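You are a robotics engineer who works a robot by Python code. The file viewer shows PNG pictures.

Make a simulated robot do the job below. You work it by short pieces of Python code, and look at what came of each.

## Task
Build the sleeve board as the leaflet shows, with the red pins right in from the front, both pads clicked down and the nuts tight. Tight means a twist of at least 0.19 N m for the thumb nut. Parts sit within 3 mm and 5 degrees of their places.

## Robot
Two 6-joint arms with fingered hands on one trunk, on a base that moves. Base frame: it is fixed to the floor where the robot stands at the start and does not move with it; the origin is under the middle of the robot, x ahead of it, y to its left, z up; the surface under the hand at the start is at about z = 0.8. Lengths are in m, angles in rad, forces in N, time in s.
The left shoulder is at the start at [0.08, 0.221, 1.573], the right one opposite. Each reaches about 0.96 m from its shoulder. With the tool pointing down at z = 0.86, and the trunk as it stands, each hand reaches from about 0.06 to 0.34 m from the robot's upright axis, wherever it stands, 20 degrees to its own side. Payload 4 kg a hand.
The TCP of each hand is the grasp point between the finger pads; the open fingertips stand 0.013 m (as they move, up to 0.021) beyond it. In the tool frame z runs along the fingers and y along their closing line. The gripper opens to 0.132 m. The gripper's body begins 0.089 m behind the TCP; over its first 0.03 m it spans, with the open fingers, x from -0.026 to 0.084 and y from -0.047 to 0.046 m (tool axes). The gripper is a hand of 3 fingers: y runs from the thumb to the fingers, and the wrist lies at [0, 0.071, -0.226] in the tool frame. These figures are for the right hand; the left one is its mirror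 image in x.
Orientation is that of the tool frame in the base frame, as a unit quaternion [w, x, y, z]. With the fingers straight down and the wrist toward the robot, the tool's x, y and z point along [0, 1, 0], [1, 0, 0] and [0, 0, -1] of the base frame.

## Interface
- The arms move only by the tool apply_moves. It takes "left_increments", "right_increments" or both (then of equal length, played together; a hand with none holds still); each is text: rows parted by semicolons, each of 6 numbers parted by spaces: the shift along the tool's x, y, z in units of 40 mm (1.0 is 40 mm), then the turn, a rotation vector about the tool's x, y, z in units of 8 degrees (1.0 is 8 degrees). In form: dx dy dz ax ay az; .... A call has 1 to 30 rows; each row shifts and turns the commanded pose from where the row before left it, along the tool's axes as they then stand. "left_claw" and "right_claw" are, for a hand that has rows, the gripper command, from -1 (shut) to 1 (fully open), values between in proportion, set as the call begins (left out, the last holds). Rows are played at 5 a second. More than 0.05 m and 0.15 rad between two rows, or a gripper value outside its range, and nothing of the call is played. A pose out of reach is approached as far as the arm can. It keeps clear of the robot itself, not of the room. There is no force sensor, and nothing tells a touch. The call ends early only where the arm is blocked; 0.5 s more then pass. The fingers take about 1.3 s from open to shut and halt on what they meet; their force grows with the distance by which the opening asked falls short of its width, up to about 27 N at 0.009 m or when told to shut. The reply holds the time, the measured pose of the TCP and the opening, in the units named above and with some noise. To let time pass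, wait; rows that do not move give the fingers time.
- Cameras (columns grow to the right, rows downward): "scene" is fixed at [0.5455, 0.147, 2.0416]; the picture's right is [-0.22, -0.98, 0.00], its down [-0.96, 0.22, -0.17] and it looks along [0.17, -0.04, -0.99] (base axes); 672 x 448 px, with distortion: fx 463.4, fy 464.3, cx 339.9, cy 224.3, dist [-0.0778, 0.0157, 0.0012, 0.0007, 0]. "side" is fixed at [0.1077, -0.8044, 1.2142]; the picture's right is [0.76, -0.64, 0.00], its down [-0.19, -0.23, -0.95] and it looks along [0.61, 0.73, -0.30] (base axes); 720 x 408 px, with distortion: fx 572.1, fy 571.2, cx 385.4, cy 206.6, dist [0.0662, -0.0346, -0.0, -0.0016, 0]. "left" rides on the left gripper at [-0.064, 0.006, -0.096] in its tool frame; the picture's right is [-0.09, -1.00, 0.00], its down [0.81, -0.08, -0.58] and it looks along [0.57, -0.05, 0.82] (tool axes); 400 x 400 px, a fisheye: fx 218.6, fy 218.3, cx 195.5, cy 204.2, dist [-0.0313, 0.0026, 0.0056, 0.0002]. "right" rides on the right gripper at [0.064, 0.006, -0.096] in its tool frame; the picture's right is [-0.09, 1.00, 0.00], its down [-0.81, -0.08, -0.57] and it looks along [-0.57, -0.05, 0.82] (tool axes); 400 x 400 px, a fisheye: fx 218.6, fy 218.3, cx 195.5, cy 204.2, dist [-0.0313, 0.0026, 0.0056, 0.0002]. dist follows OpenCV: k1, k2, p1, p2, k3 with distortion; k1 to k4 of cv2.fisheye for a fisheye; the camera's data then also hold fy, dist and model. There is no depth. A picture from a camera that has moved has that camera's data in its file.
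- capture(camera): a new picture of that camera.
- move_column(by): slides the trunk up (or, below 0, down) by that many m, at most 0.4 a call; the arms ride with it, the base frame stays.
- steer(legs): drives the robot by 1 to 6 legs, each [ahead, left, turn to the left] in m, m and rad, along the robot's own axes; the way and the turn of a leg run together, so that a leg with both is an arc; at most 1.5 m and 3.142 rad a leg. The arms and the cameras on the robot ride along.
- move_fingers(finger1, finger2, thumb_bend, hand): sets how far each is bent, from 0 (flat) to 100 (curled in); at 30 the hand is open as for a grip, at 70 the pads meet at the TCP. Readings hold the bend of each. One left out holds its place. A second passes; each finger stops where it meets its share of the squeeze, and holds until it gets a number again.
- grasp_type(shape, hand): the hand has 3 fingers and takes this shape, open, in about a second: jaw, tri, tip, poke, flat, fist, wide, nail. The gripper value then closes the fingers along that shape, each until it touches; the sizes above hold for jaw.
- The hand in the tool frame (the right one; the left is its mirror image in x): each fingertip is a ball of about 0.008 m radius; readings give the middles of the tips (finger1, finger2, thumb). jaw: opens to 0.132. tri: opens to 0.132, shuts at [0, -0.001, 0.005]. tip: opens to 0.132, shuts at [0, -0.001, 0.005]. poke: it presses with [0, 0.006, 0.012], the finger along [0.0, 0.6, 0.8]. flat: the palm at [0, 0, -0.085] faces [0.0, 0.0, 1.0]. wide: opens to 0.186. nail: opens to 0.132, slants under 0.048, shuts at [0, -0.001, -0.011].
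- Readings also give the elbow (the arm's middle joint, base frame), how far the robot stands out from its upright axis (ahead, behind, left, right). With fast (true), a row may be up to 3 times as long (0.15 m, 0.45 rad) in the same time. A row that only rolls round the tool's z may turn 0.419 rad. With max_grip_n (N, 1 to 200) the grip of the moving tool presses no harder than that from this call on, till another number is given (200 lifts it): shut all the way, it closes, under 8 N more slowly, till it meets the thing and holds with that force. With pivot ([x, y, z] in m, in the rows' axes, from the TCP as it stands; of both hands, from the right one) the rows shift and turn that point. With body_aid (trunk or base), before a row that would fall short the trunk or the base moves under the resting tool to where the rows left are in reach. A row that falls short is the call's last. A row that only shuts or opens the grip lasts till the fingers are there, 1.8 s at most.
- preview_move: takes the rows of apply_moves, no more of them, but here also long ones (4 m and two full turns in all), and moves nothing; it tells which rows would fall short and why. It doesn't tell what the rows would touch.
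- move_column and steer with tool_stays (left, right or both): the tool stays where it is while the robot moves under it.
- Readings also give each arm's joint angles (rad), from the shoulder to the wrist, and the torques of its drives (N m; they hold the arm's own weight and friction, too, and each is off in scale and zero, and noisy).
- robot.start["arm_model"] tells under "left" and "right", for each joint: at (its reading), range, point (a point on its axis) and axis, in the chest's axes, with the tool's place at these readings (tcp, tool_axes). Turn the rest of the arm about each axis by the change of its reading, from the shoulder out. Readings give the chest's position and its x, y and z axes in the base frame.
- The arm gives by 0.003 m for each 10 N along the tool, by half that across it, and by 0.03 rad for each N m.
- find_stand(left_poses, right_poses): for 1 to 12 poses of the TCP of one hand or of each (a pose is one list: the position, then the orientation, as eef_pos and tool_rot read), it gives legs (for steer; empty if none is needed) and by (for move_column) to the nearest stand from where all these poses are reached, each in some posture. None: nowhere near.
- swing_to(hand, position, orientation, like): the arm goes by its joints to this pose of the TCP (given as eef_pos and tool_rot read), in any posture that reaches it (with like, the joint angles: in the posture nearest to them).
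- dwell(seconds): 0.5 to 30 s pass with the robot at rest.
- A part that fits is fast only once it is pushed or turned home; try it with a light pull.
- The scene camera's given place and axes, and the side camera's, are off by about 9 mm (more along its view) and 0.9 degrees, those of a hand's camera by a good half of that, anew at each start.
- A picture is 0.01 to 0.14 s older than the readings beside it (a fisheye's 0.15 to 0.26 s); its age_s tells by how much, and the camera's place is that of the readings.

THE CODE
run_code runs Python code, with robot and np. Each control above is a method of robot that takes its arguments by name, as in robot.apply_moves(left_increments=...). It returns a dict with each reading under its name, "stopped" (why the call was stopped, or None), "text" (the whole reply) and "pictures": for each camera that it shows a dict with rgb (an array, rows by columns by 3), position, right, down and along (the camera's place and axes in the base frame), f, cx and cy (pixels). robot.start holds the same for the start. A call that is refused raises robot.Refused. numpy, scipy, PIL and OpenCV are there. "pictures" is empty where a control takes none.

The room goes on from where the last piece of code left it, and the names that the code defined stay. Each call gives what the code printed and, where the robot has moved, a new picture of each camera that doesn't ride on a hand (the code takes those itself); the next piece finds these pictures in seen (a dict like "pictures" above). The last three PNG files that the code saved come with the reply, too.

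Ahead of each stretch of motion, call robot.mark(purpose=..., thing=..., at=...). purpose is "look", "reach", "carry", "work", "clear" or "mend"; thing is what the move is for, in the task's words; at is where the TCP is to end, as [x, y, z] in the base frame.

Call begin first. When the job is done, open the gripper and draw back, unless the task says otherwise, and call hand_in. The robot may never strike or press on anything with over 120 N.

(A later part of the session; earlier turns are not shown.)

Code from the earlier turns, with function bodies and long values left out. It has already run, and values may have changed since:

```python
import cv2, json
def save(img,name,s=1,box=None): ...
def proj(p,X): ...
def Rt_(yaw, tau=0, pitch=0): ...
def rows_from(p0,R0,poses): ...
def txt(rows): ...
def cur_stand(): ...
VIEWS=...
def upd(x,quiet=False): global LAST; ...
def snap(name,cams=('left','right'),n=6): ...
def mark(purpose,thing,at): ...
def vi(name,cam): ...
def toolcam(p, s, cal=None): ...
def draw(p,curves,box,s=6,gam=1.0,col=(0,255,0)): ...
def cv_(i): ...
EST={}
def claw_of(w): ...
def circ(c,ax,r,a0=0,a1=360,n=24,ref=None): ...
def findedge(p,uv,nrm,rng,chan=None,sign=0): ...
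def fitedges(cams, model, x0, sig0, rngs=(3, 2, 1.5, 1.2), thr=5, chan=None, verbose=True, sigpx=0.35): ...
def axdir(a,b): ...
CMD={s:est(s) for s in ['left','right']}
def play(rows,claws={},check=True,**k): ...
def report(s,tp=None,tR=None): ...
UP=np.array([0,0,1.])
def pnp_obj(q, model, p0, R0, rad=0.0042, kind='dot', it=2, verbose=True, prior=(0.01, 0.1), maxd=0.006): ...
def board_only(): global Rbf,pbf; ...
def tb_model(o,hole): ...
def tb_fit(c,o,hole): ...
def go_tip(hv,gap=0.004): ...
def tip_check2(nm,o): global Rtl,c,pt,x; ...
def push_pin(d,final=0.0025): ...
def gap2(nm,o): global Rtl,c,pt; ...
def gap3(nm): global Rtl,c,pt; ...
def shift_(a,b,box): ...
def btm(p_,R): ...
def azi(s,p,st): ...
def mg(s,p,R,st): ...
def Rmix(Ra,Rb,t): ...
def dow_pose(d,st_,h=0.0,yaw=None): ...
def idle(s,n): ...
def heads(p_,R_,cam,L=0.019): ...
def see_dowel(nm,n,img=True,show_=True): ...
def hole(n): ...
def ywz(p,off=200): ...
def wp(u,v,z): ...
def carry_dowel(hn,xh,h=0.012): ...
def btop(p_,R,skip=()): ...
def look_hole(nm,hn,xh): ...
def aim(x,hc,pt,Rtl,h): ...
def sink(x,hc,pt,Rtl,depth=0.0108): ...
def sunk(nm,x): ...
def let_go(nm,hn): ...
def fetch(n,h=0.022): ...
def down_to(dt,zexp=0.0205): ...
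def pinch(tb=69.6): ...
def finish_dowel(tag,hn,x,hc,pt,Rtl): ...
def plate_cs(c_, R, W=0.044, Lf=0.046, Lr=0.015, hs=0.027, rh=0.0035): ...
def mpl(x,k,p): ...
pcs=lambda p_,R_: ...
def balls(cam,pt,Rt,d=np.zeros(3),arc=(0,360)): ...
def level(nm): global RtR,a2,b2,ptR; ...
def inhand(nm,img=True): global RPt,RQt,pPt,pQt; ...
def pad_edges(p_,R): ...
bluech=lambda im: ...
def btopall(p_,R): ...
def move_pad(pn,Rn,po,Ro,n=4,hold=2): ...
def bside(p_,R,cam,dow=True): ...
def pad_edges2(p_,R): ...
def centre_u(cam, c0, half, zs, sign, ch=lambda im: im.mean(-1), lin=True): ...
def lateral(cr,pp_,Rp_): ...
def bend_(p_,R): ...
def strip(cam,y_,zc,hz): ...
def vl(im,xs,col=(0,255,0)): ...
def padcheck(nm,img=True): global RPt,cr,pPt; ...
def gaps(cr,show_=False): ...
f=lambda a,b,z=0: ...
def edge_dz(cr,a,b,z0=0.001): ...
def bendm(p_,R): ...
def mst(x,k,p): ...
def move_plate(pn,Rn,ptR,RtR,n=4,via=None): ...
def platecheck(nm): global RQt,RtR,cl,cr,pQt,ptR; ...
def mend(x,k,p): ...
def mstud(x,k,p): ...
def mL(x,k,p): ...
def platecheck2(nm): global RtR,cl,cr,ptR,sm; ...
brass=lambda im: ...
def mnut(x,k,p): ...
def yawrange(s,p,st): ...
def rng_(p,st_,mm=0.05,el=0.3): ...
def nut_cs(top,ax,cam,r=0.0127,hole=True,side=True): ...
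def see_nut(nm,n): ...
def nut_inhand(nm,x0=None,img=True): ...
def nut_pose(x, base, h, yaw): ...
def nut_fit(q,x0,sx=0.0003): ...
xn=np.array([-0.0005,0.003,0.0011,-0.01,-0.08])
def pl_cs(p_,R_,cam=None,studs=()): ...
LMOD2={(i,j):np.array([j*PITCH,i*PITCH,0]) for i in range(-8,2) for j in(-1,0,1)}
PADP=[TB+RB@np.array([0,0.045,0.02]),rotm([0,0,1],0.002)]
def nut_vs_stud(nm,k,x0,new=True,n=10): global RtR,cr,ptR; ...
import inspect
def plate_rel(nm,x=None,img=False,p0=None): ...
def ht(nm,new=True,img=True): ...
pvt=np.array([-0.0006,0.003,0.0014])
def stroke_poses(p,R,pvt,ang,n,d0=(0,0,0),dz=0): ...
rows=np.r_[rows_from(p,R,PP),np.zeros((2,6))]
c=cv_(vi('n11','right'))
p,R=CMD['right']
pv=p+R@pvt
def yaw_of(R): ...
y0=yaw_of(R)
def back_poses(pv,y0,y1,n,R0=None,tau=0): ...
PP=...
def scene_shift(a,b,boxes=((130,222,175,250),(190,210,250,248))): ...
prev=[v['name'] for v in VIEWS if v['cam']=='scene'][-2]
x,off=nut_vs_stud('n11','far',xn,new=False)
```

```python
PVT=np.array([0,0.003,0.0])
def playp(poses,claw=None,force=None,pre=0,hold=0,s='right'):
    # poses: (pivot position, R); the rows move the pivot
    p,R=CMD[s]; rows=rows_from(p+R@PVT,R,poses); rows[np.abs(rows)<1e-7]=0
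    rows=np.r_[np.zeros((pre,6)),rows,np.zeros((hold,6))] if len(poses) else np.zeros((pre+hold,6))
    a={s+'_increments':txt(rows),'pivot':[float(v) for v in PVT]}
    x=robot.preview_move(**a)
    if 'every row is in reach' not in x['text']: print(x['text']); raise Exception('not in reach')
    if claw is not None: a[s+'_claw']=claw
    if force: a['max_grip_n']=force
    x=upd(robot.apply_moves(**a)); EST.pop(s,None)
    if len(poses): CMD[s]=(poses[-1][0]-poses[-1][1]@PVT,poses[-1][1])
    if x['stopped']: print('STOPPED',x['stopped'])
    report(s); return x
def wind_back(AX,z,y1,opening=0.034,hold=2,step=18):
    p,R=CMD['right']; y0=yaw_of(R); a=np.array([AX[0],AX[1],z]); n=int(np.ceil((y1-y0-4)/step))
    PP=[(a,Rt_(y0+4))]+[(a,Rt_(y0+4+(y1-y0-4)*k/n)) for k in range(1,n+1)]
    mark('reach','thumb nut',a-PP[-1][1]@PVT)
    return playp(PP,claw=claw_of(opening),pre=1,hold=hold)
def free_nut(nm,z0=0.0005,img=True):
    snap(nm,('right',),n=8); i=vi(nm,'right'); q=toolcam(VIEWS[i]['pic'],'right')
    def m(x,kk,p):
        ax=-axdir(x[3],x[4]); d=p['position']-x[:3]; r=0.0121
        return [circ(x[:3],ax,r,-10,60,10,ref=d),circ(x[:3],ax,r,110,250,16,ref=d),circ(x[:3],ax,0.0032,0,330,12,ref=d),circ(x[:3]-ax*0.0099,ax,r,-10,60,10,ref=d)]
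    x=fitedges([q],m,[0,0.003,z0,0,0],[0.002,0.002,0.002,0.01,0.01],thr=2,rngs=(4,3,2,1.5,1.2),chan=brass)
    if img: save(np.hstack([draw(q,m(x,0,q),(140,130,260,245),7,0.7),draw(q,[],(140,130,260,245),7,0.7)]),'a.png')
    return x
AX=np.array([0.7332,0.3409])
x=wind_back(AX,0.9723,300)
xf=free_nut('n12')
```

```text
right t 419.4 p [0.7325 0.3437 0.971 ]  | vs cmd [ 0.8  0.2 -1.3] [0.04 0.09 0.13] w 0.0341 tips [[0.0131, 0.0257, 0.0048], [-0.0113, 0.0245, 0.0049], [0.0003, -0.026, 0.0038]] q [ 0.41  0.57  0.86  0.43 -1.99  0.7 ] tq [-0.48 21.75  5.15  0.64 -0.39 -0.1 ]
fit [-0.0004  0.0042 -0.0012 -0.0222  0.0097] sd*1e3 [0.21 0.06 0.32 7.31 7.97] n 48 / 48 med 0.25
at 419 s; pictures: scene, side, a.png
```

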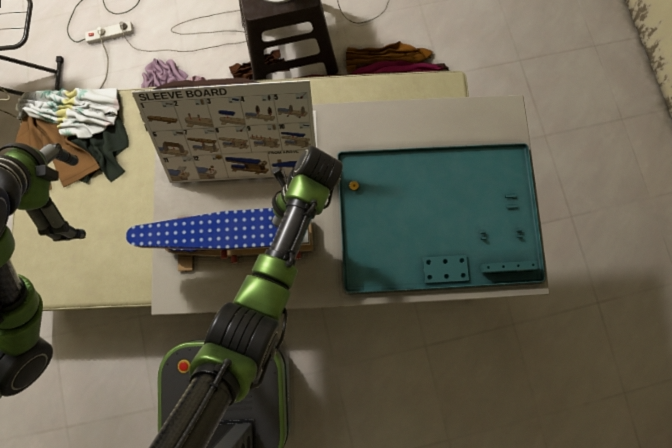

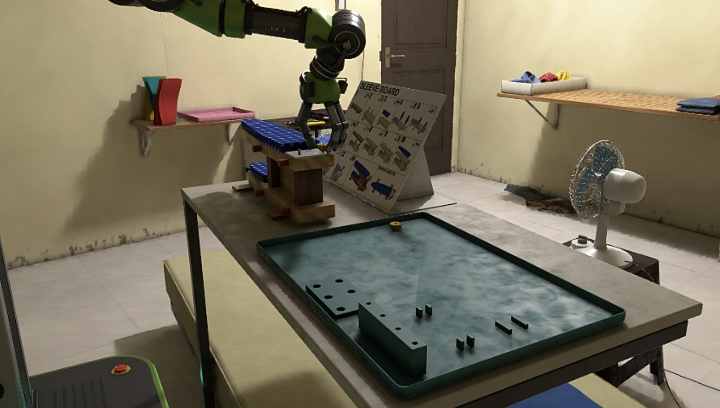

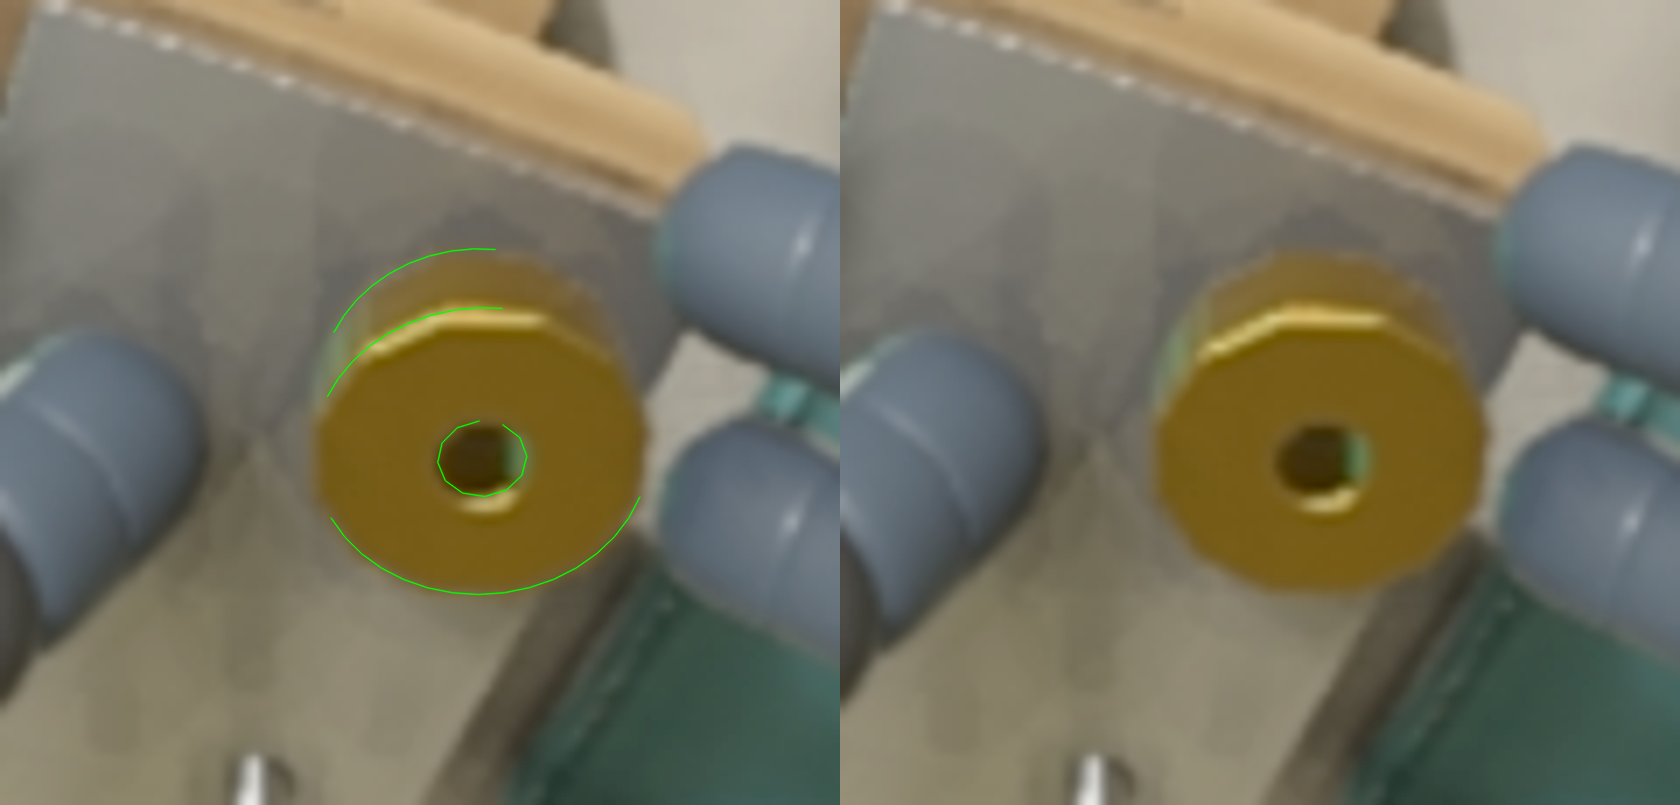

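```python
def stroke(A0,A1,y1,force=18,step=10.5,hold=2):
    # close on the nut while centring at A0, then turn clockwise to yaw y1, ending at A1
    p,R=CMD['right']; y0=yaw_of(R); n=int(np.ceil((y0-y1)/step)); A0=np.array(A0,float); A1=np.array(A1,float)
    mark('work','thumb nut',A1-Rt_(y1)@PVT)
    playp([(A0,R)],claw=claw_of(0.006),force=force,hold=2)
    snap('tmp0',('right',),n=4); VIEWS[-1]['name']='grip%d'%len(VIEWS); g=VIEWS[-1]['name']
    return g,n,y0
def turn(A0,A1,y1,step=10.5,hold=2):
    p,R=CMD['right']; y0=yaw_of(R); n=int(np.ceil((y0-y1)/step)); A0=np.array(A0,float); A1=np.array(A1,float)
    return playp([(A0+(A1-A0)*k/n,Rt_(y0+(y1-y0)*k/n)) for k in range(1,n+1)],hold=hold)
p,R=CMD['right']; A0=p+R@np.array([xf[0],xf[1],0]); A0[2]=0.9730; print(A0)
A1=np.array([0.7334,0.3408,0.9718])
g,_,_=stroke(A0,A1,174)
turn(A0,A1,174)
x,off=nut_vs_stud('n13','far',[0,0.003,0,0,0])
save(np.hstack([draw(toolcam(VIEWS[vi(n_,'right')]['pic'],'right'),[],(155,145,250,230),9,0.7) for n_ in(g,'n13')]),'b.png')
```

```text
[0.7335 0.3397 0.973 ]
right t 420.5 p [0.7327 0.3428 0.9722]  | vs cmd [ 0.7  0.5 -0.8] [0.02 0.17 0.12] w 0.0196 tips [[0.0119, 0.0161, 0.0039], [-0.0114, 0.0159, 0.0035], [-0.0001, -0.0155, 0.0034]] q [ 0.41  0.58  0.85  0.43 -1.98  0.7 ] tq [ 0.58 23.22  6.93  0.43 -0.12 -0.03]
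right t 423.8 p [0.737  0.3396 0.9725]  | vs cmd [ 0.6 -0.9  0.7] [-0.12 -0.04  0.22] w 0.018 tips [[0.0122, 0.0149, 0.0047], [-0.0114, 0.0159, 0.0035], [-0.0001, -0.0155, 0.0034]] q [ 0.36  0.18  1.44  0.21 -0.95  2.81] tq [-1.24 15.62  7.06  0.75  0.51  0.12]
pnp n 22 med px 0.05 sd [0.1  0.33 0.11 1.11 1.85 0.65]
fit [-0.0011  0.0031 -0.0005  0.0046  0.0186] sd*1e3 [ 0.2   0.07  0.34  7.96 13.59] n 43 / 44 med 0.15
nut underside - stud foot (mm) [-0.22  0.69  5.84] axis [-0.019 -0.005 -1.   ] pad tilt [-0.4   0.18  0.64] stud [0.7331 0.3408 0.9541]
at 424 s; pictures: scene, side, a.png, b.png
```

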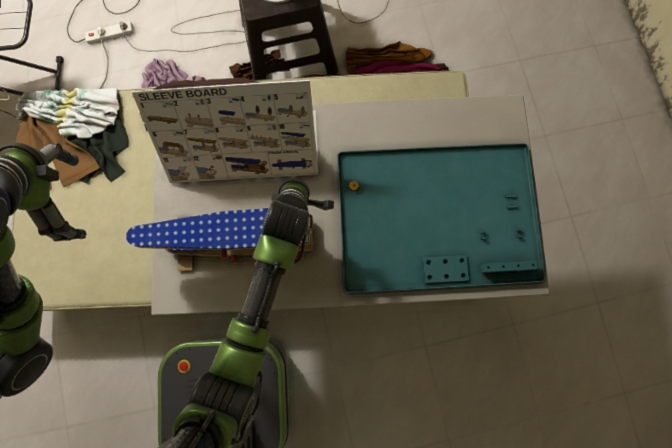

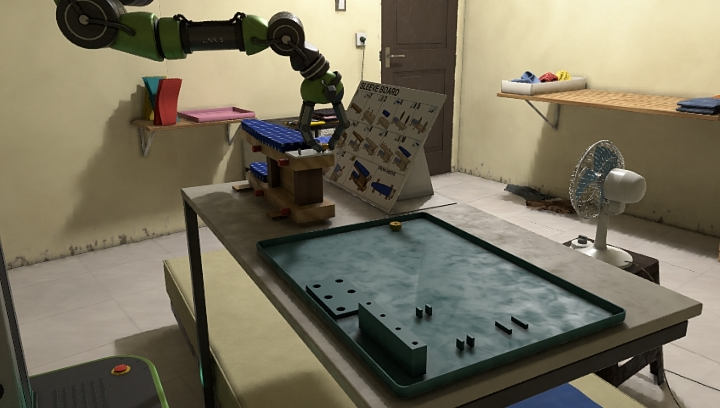

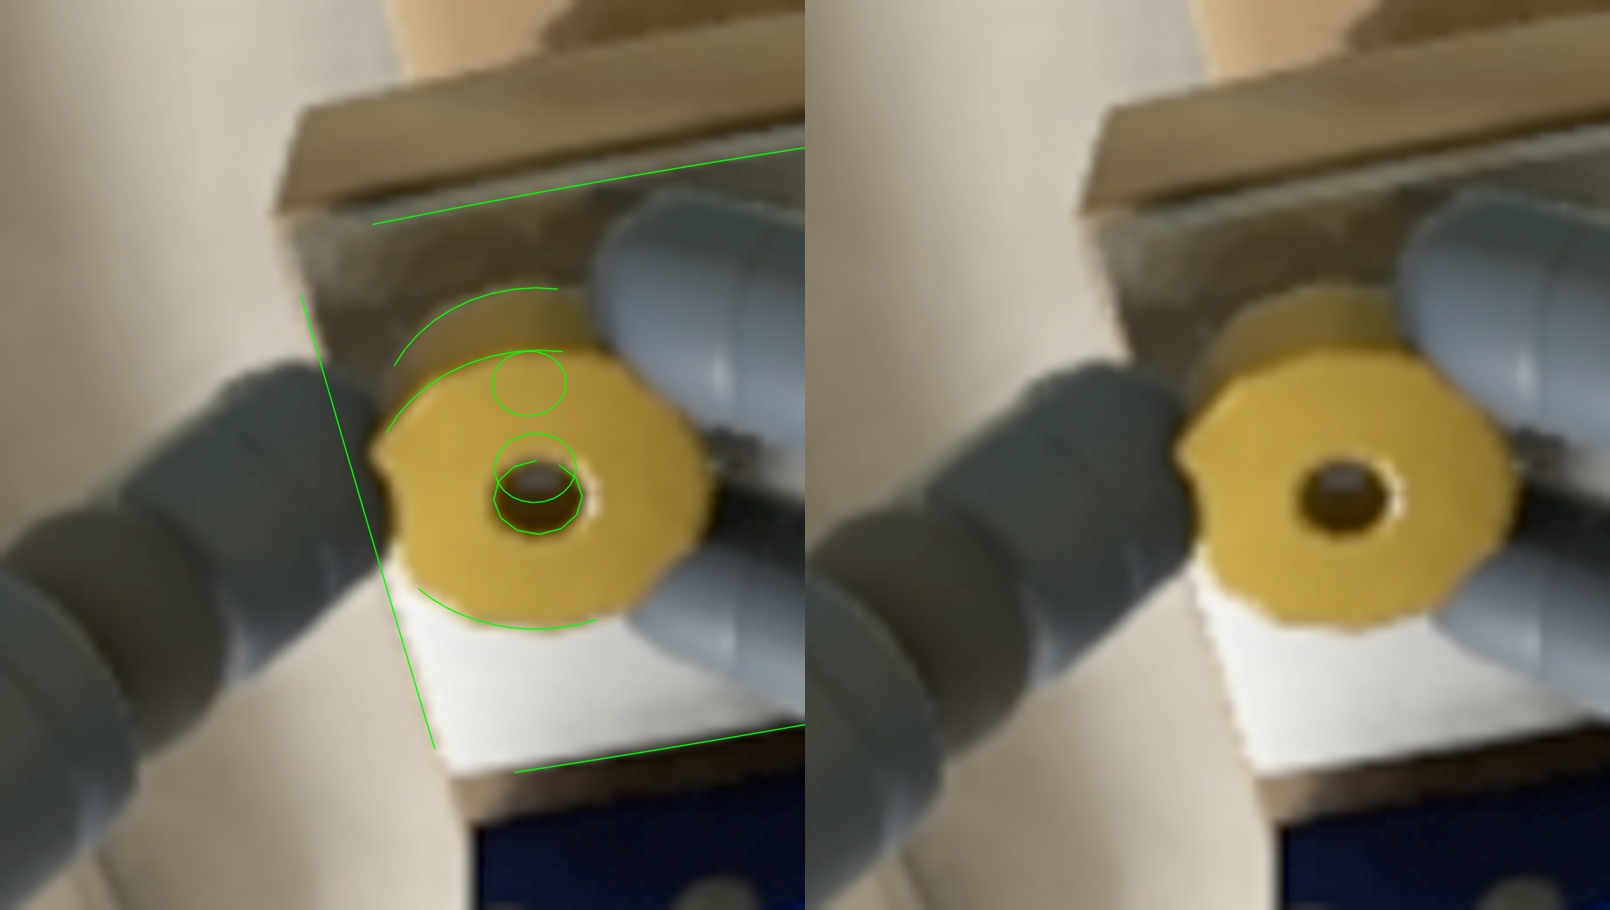

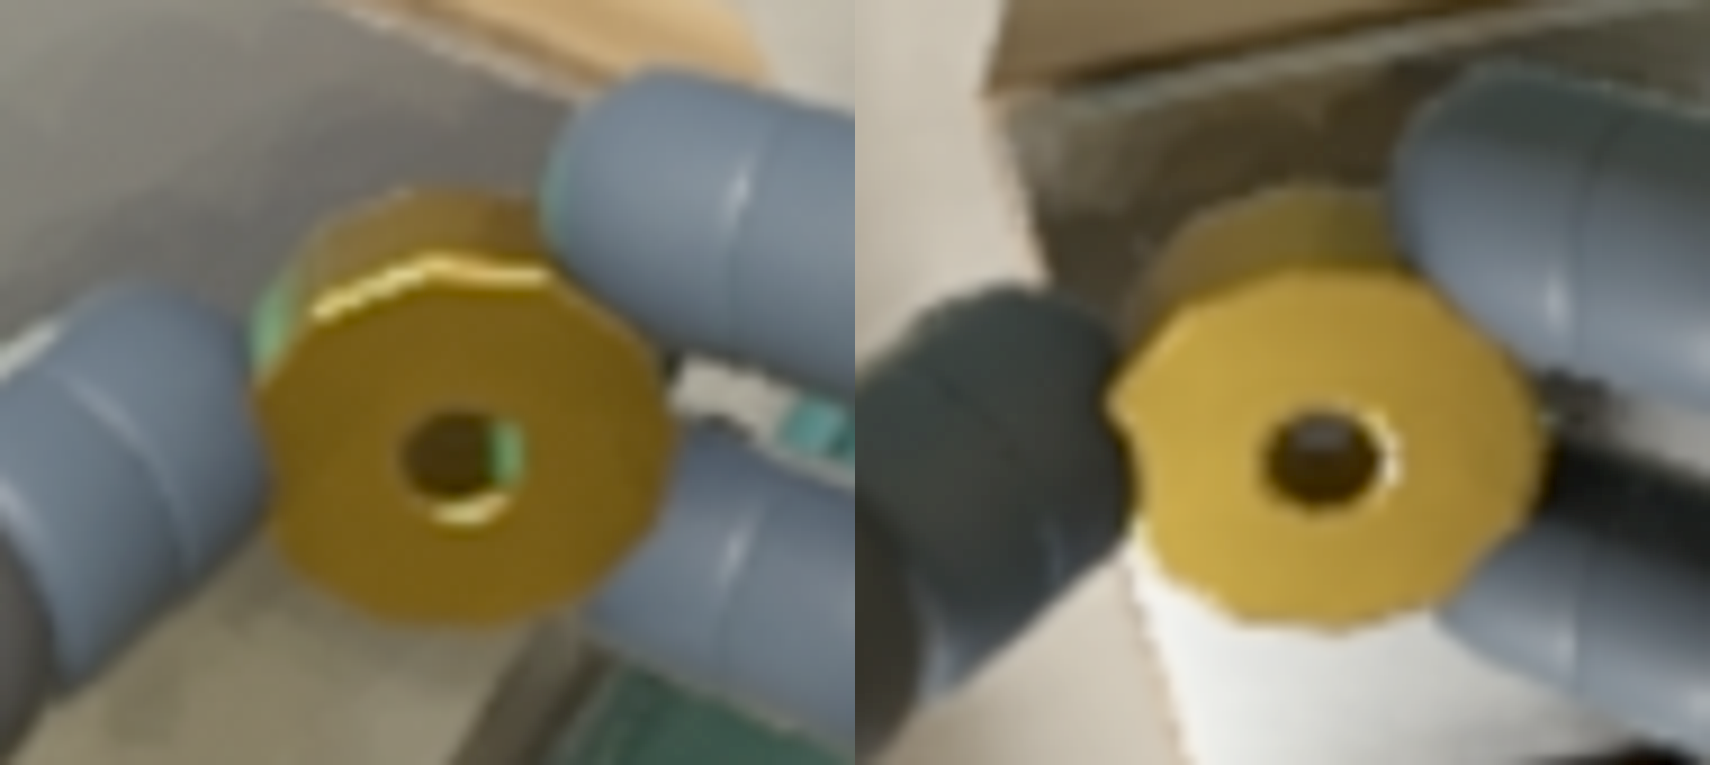

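```python
def gon(c,ph,r,a0,a1,n,dz=0):
    t=np.radians(np.linspace(a0,a1,n)); w=(np.degrees(t)-ph)%30-15; rr=r*np.cos(np.radians(15))/np.cos(np.radians(w))
    return np.array(c)+np.stack([rr*np.cos(t),rr*np.sin(t),0*t+dz],1)
def phase(nm,x0=(0,0.003,0),img=False,arcs=((-55,20),(150,235))):
    q=toolcam(VIEWS[vi(nm,'right')]['pic'],'right')
    def m0(x,k,p): return [circ(x[:3]+np.array([0,0,dz]),[0,0,1],x[3],a,b,30,ref=[1,0,0]) for (a,b),dz in((arcs[0],0.0095),(arcs[1],0.0005))]+[circ(x[:3],[0,0,1],0.0032,0,330,12,ref=[1,0,0])]
    x=fitedges([q],m0,np.r_[x0,0.0122],[0.002,0.002,0.002,0.0002],thr=2,rngs=(3,2,1.5),chan=brass,verbose=False)
    A=[];Y=[];offs=[]
    for j,(cv,(a,b)) in enumerate(zip(m0(x,0,q)[:2],arcs)):
        uv=proj(q,cv); c0=x[:3]+np.array([0,0,(0.0095,0.0005)[j]]); uv2=proj(q,c0+(cv-c0)*(1+0.001/x[3])); T=np.gradient(uv,axis=0); T/=np.linalg.norm(T,axis=1)[:,None]; nr=np.stack([T[:,1],-T[:,0]],1)
        d,mg=findedge(q,uv,nr,1.5,brass); sc=((uv2-uv)*nr).sum(1); t=np.linspace(a,b,30); ok=mg>2
        for tt,dd in zip(t[ok],(d/sc)[ok]):
            row=np.zeros(8); row[0]=np.cos(np.radians(12*tt)); row[1]=np.sin(np.radians(12*tt)); u=(tt-(a+b)/2)/40; row[2+3*j:5+3*j]=[1,u,u*u]; A.append(row); Y.append(dd)
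    A=np.array(A);Y=np.array(Y); s_=np.linalg.lstsq(A,Y,rcond=None)[0]; ph=np.degrees(np.arctan2(s_[1],s_[0]))/12%30
    print(nm,'centre',(x[:3]*1000).round(1),'phase %.1f amp %.2f rms %.2f'%(ph,np.hypot(s_[0],s_[1]),np.std(Y-A@s_)))
    im=draw(q,[gon(x[:3],ph,0.0125,*arcs[0],60,0.0095),gon(x[:3],ph,0.0125,*arcs[1],60,0.0005)],(165,150,240,225),7,0.7)
    return ph,im
ims=[phase(n_)[1] for n_ in('n10','n11','n12',g,'n13')]
save(np.vstack([np.hstack(ims[:3]),np.hstack(ims[3:]+[ims[0]*0])]),'a.png')
```

```text
n10 centre [-0.9  3.4  0.5] phase 17.1 amp 0.14 rms 0.08
n11 centre [-1.8  2.8  1.6] phase 17.7 amp 0.17 rms 0.09
n12 centre [-0.8  4.3 -1.1] phase 22.3 amp 0.14 rms 0.07
grip274 centre [-0.6  2.9 -1.2] phase 23.4 amp 0.16 rms 0.08
n13 centre [-1.3  3.2 -0.3] phase 26.7 amp 0.13 rms 0.10
at 424 s; pictures: a.png
```

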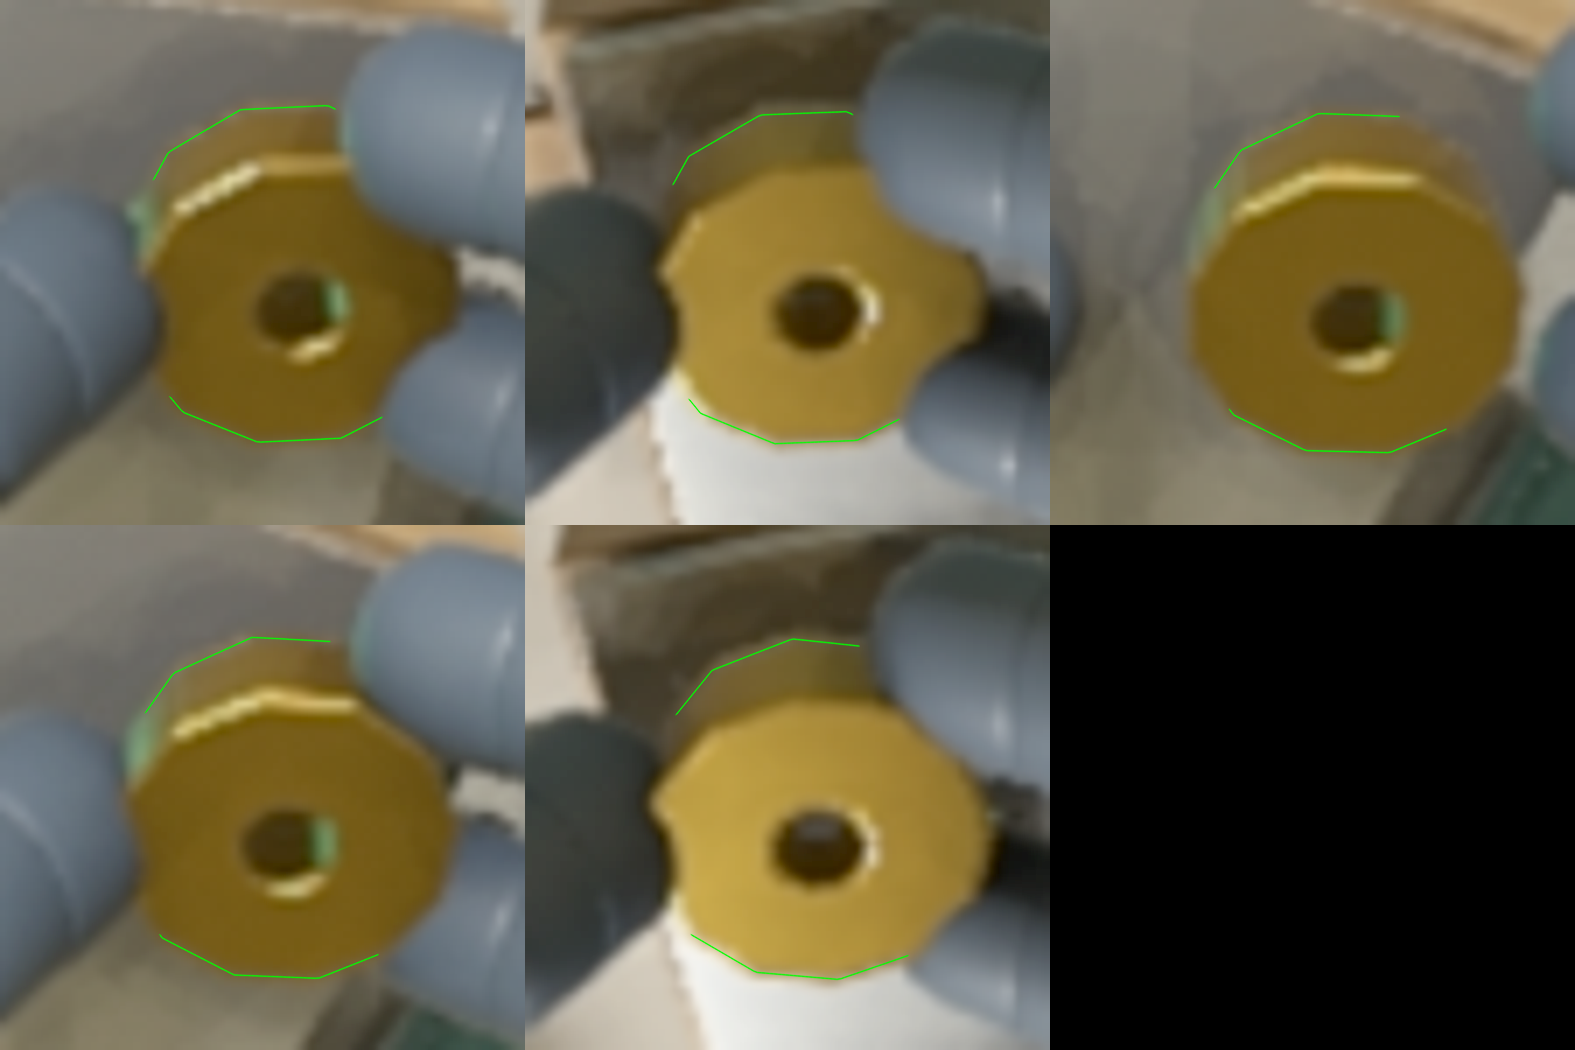

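```python
HI=np.array([0.7335,0.3397]); LO=np.array([0.7334,0.3411])
def cycle(nm,z0,z1,yh=300,yl=174,k='far',force=18):
    p,R=CMD['right']; y0=yaw_of(R); a0=p+R@PVT; a=np.r_[HI,z0]; n=int(np.ceil((yh-y0-4)/18))
    PP=[(a,Rt_(y0+4))]+[(a,Rt_(y0+4+(yh-y0-4)*j/n)) for j in range(1,n+1)]
    mark('reach','thumb nut',a-PP[-1][1]@PVT)
    playp(PP,claw=claw_of(0.034),pre=1,hold=0)
    mark('work','thumb nut',np.r_[LO,z1]-Rt_(yl)@PVT)
    playp([],claw=claw_of(0.006),force=force,hold=2)
    snap(nm+'a',('right',),n=6)
    turn(a,np.r_[LO,z1],yl)
    x,off=nut_vs_stud(nm+'b',k,[0,0.003,0,0,0])
    ims=[phase(nm+e)[1] for e in 'ab']
    save(np.hstack(ims),'b.png')
cycle('n14',0.9727,0.9716)
```

```text
right t 427.0 p [0.7321 0.342  0.9722]  | vs cmd [ 0.1 -0.3 -0.5] [0.09 0.16 0.24] w 0.0343 tips [[0.0125, 0.0248, 0.0047], [-0.0116, 0.0255, 0.0046], [0.0001, -0.0268, 0.0043]] q [ 0.41  0.58  0.85  0.43 -1.99  0.69] tq [-0.53 21.76  5.4   0.61 -0.44 -0.09]
right t 428.4 p [0.7333 0.3431 0.9714]  | vs cmd [ 1.3  0.8 -1.3] [0.09 0.13 0.13] w 0.0174 tips [[0.0125, 0.0157, 0.0048], [-0.0125, 0.0156, 0.0055], [0.0, -0.0166, 0.0026]] q [ 0.41  0.58  0.85  0.43 -1.98  0.7 ] tq [ 0.24 23.38  6.43  0.57 -0.22 -0.02]
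right t 431.3 p [0.7384 0.3408 0.9723]  | vs cmd [ 2.  -0.   0.7] [0.15 0.03 0.06] w 0.0175 tips [[0.0125, 0.0157, 0.0048], [-0.0125, 0.0156, 0.0055], [-0.0002, -0.015, 0.0029]] q [ 0.36  0.19  1.44  0.21 -0.95  2.82] tq [-1.62 15.13  6.72  0.88  0.51  0.19]
Traceback (most recent call last):
  File "code281", line 11, in cycle
    x,off=nut_vs_stud(nm+'b',k,[0,0.003,0,0,0])
          ~~~~~~~~~~~^^^^^^^^^^^^^^^^^^^^^^^^^^
  File "code263", line 8, in nut_vs_stud
    a,b=pnp_obj(cr,LMOD2,*PADP,prior=(0.003,0.01)); S_={kk:a+b@SPAD[kk] for kk in SPAD}
        ~~~~~~~^^^^^^^^^^^^^^^^^^^^^^^^^^^^^^^^^^^
  File "code61", line 19, in pnp_obj
    so=least_squares(f,np.zeros(6),loss='soft_l1',x_scale=0.001); p=p+so.x[:3]; R=Rot.from_rotvec(so.x[3:]).as_matrix()@R
  File "code61", line 18, in <lambda>
    f=lambda x:np.r_[(proj(q,p+x[:3]+X@(Rot.from_rotvec(x[3:]).as_matrix()@R).T)-U).ravel()/0.1,x[:3]/prior[0],x[3:]/prior[1]]
                                     ~^~~~~~~~~~~~~~~~~~~~~~~~~~~~~~~~~~~~~~~~~
ValueError: matmul: Input operand 1 has a mismatch in its core dimension 0, with gufunc signature (n?,k),(k,m?)->(n?,m?) (size 3 is different from 0)
at 431 s; pictures: scene, side
```

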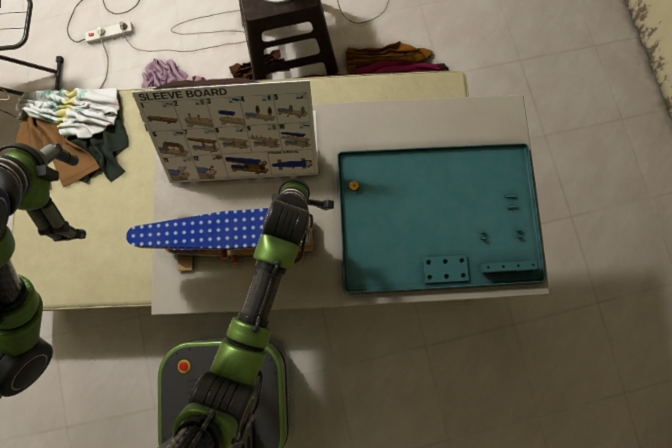

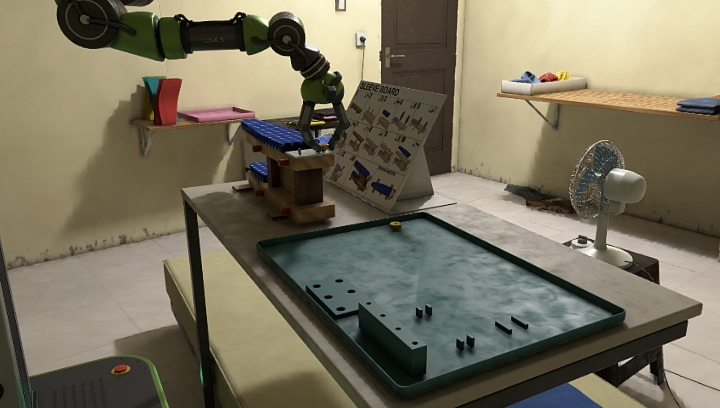

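```python
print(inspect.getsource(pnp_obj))
snap('s14',('scene',),n=8); scene_shift('s11','s14',boxes=((150,218,200,250),(190,210,250,248)))
ims=[phase('n14'+e)[1] for e in 'ab']
save(np.hstack(ims),'b.png')
save(np.hstack([draw(cv_(vi(n_,'right')),[],(120,110,300,310),4.5,0.7) for n_ in('n13','n14b')]),'a.png')
```

```text
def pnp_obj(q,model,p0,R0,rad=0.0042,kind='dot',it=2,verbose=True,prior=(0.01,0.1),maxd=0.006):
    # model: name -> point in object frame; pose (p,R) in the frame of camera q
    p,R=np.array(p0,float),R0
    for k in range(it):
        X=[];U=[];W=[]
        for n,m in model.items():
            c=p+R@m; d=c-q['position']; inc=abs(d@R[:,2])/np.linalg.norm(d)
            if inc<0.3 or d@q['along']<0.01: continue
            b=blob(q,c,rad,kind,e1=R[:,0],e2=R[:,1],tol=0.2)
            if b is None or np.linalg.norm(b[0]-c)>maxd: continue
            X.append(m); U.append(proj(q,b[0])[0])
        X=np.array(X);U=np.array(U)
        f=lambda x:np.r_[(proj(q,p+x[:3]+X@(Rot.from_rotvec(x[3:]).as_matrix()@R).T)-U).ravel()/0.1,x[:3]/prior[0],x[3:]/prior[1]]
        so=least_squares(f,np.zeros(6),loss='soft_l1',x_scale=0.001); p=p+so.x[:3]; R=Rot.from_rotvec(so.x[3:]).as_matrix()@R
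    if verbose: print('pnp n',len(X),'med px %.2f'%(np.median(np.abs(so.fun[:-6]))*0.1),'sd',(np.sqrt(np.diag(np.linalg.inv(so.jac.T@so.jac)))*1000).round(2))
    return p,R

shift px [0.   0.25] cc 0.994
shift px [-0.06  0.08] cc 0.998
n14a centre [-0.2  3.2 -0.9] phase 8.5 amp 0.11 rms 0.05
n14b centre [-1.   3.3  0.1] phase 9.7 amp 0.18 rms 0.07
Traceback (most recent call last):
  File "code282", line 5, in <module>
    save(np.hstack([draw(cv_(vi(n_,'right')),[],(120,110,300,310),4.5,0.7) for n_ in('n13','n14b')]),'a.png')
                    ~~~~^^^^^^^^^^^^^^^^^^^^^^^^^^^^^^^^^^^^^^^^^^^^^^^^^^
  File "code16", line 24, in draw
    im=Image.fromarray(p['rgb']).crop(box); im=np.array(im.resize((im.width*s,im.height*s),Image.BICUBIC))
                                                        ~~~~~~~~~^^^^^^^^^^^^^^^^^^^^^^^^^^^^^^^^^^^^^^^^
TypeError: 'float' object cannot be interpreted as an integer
at 431 s; pictures: b.png
```

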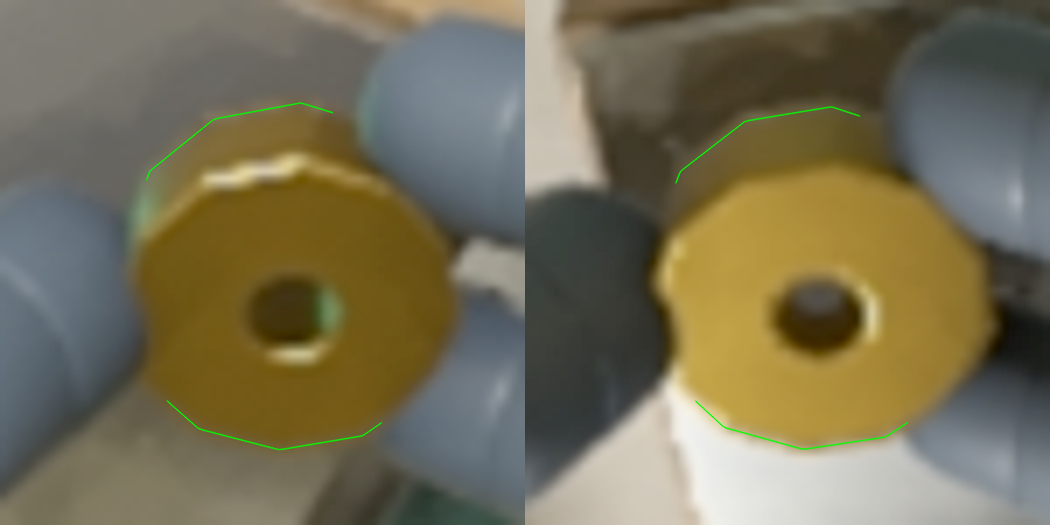

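```python
def cycle(nm,z0,z1,yh=300,yl=174,k='far',force=18):
    p,R=CMD['right']; y0=yaw_of(R); a=np.r_[HI,z0]; n=int(np.ceil((yh-y0-4)/18))
    PP=[(a,Rt_(y0+4))]+[(a,Rt_(y0+4+(yh-y0-4)*j/n)) for j in range(1,n+1)]
    mark('reach','thumb nut',a-PP[-1][1]@PVT)
    playp(PP,claw=claw_of(0.034),pre=1,hold=0)
    mark('work','thumb nut',np.r_[LO,z1]-Rt_(yl)@PVT)
    playp([],claw=claw_of(0.006),force=force,hold=2)
    snap(nm+'a',('right',),n=6)
    turn(a,np.r_[LO,z1],yl)
    snap(nm+'b',('right',),n=8)
    save(np.hstack([phase(nm+e)[1] for e in 'ab']),'b.png')
    try: nut_vs_stud(nm+'b',k,[0,0.003,0,0,0],new=False)
    except Exception as e: print('no pnp')
HI=np.array([0.7337,0.3398]); LO=np.array([0.7336,0.3413])
cycle('n15',0.9720,0.9709)
```

```text
right t 434.5 p [0.7325 0.3425 0.972 ]  | vs cmd [0.3 0.1 0. ] [ 0.44 -0.23  0.27] w 0.0351 tips [[0.0119, 0.025, 0.0046], [-0.0127, 0.0252, 0.0047], [-0.0003, -0.0267, 0.0048]] q [ 0.41  0.57  0.86  0.43 -1.99  0.69] tq [-0.68 21.72  5.24  0.63 -0.33 -0.07]
right t 436.1 p [0.7321 0.343  0.9707]  | vs cmd [-0.1  0.6 -1.3] [-0.04 -0.08  0.13] w 0.0198 tips [[0.0121, 0.0143, 0.0047], [-0.0124, 0.0164, 0.0044], [0.0003, -0.0159, 0.0028]] q [ 0.41  0.57  0.86  0.43 -1.98  0.69] tq [-0.59 22.15  6.    0.91 -0.51 -0.07]
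right t 439.0 p [0.7375 0.341  0.9729]  | vs cmd [0.9 0.  2. ] [ 0.15 -0.33 -0.04] w 0.0189 tips [[0.013, 0.0138, 0.0037], [-0.0119, 0.0163, 0.0051], [0.0002, -0.015, 0.0034]] q [ 0.37  0.19  1.44  0.21 -0.95  2.81] tq [-2.21 15.53  6.29  1.26  0.35  0.32]
n15a centre [-1.7  2.8 -1.3] phase 14.3 amp 0.17 rms 0.06
n15b centre [-2.3  2.7 -0.6] phase 11.6 amp 0.12 rms 0.06
no pnp
at 439 s; pictures: scene, side, b.png
```

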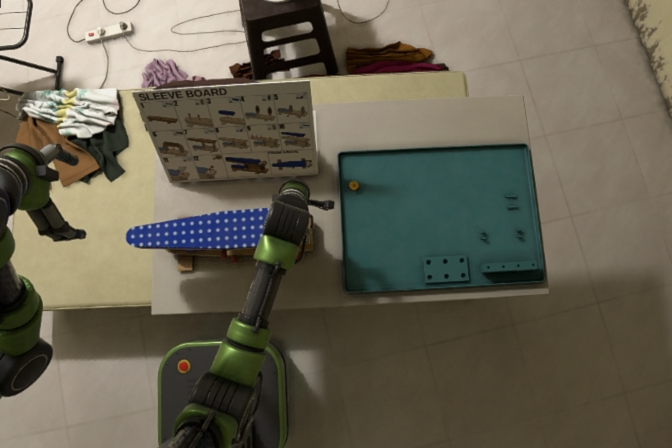

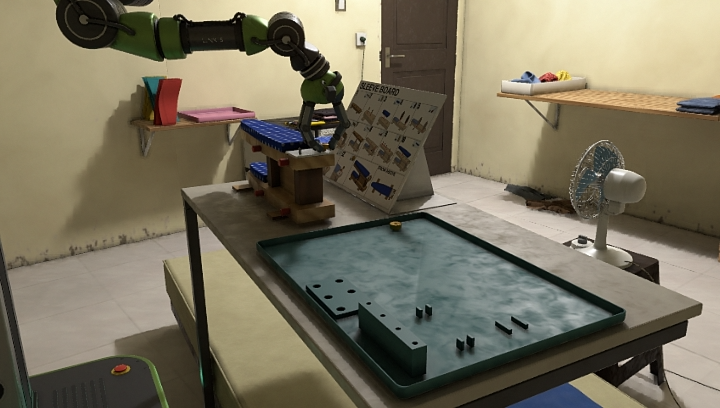

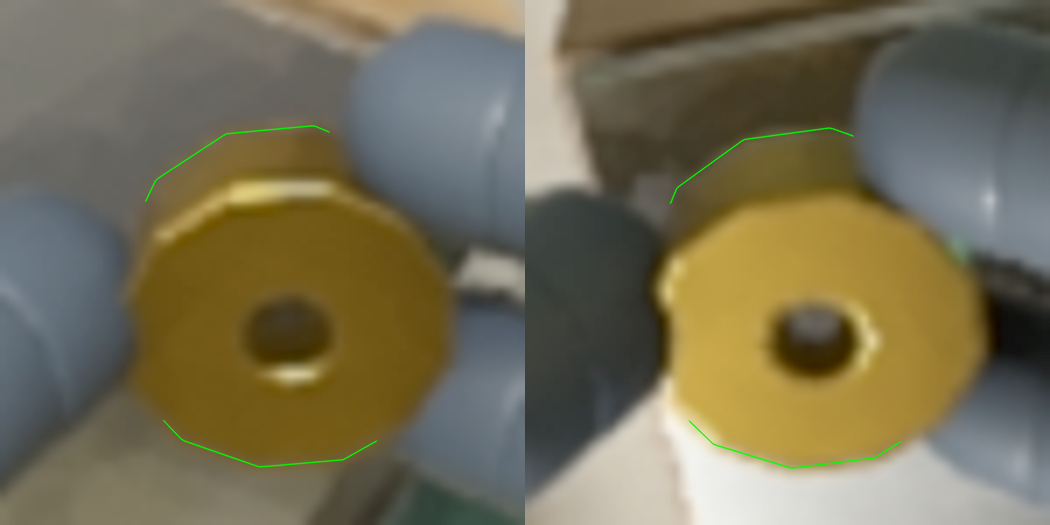

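```python
snap('s15',('scene',),n=8); scene_shift('s11','s15',boxes=((130,222,175,250),(150,218,200,250),(190,210,250,248),(170,250,200,275)))
i=vi('n15b','right'); c=cv_(i)
dots=[circ(PADP[0]+PADP[1]@m_,UP,0.0042,n=10) for m_ in LMOD2.values()]
c13=cv_(vi('n13','right'))
save(np.hstack([draw(c13,dots,(150,130,320,360),5,0.7),draw(c,dots,(150,130,320,360),5,0.7)]),'a.png')
```

```text
shift px [-0.41  0.76] cc 0.986
shift px [-0.5   0.59] cc 0.975
shift px [-0.56  0.16] cc 0.989
shift px [-0.   -0.04] cc 0.999
at 439 s; pictures: a.png
```

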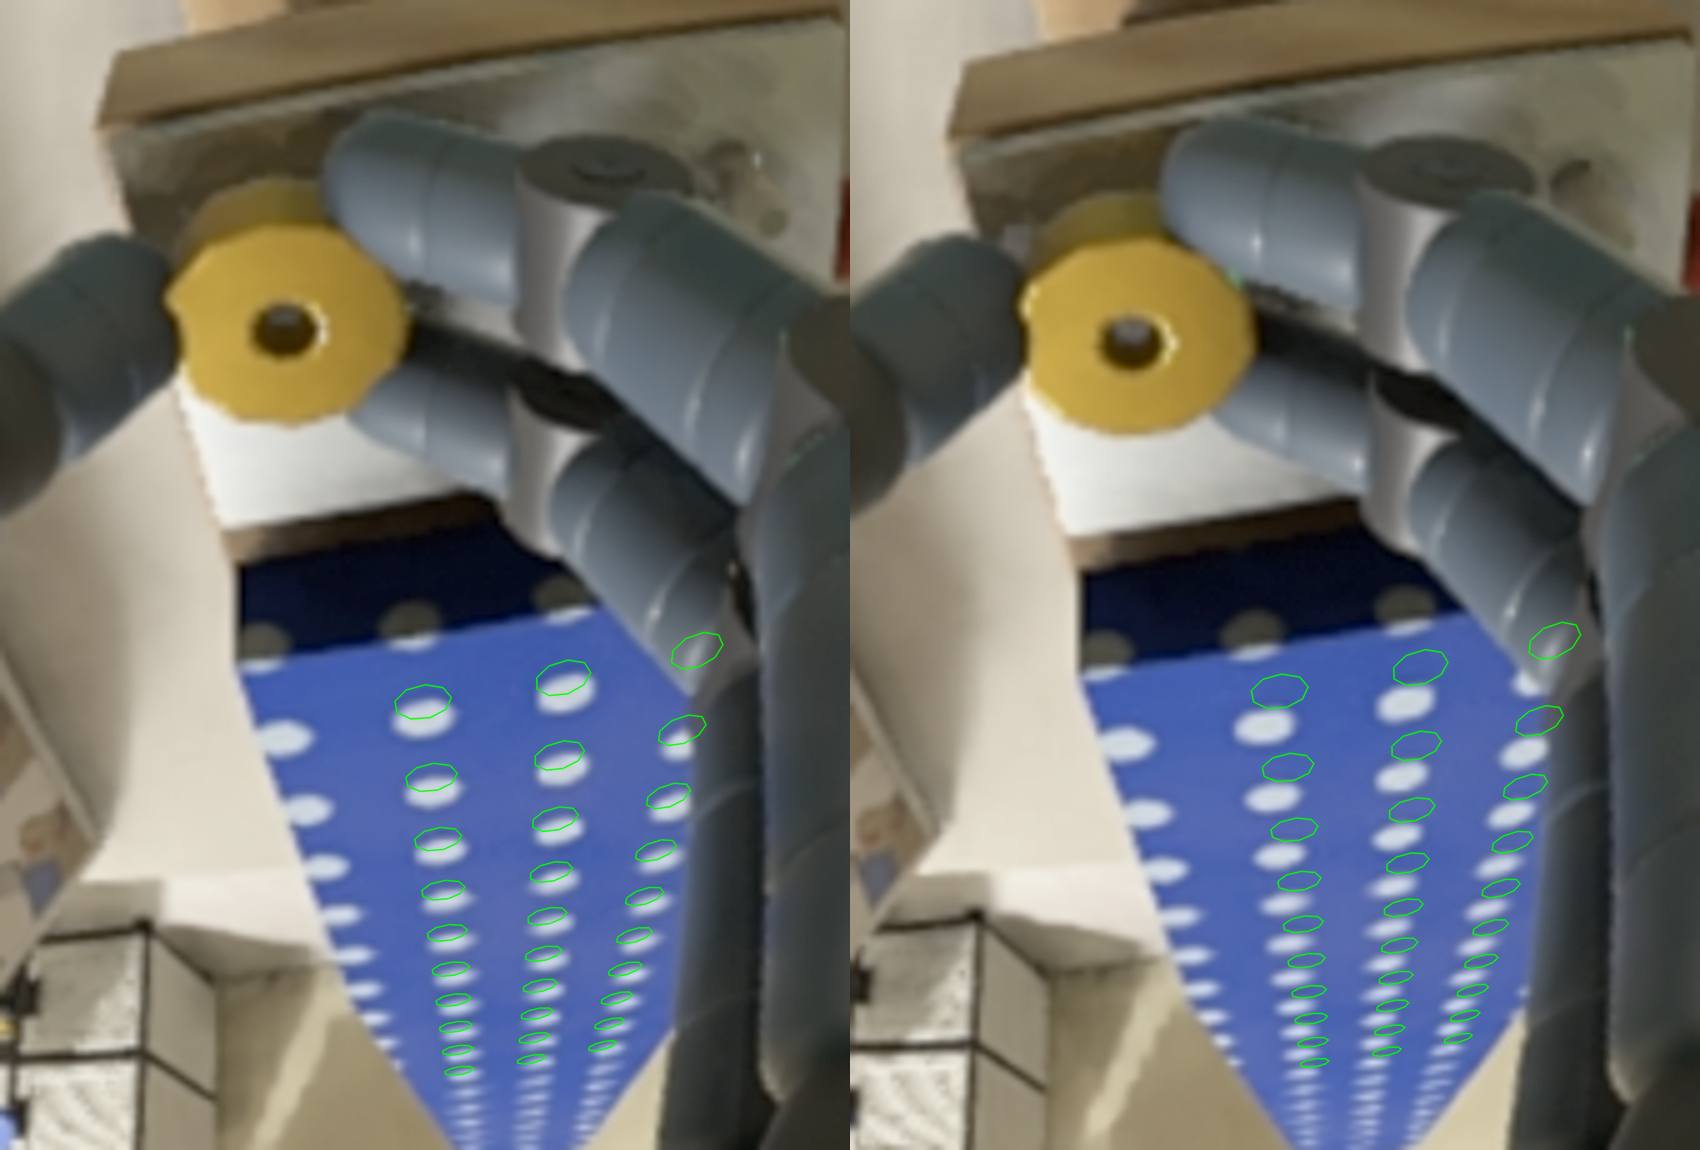

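```python
mark('clear','thumb nut',CMD['right'][0])
playp([],claw=claw_of(0.034),hold=2)
xl=free_nut('n16'); p,R=CMD['right']; print('free nut, command frame',(p+R@xl[:3]).round(4))
snap('s16',('scene',),n=8); scene_shift('s11','s16',boxes=((130,222,175,250),(150,218,200,250),(190,210,250,248),(170,250,200,275)))
ph,im=phase('n16',x0=xl[:3]); save(im,'b.png')
```

```text
right t 440.3 p [0.7375 0.3414 0.9707]  | vs cmd [ 1.   0.4 -0.2] [-0.01 -0.08  0.18] w 0.0337 tips [[0.0116, 0.0259, 0.0052], [-0.0118, 0.0251, 0.0048], [0.0004, -0.0256, 0.0046]] q [ 0.36  0.18  1.44  0.21 -0.95  2.81] tq [-0.29 16.06  6.37  0.45  0.54 -0.1 ]
fit [-0.0004  0.0037  0.0008 -0.0095  0.01  ] sd*1e3 [0.19 0.06 0.31 6.71 7.96] n 48 / 48 med 0.12
free nut, command frame [0.733  0.3417 0.9701]
shift px [-0.22  0.26] cc 0.995
shift px [-0.19  0.24] cc 0.994
shift px [-0.21  0.17] cc 0.997
shift px [-0.02 -0.03] cc 1.000
n16 centre [-0.4  3.8  0.5] phase 12.2 amp 0.16 rms 0.06
at 440 s; pictures: scene, side, a.png, b.png
```

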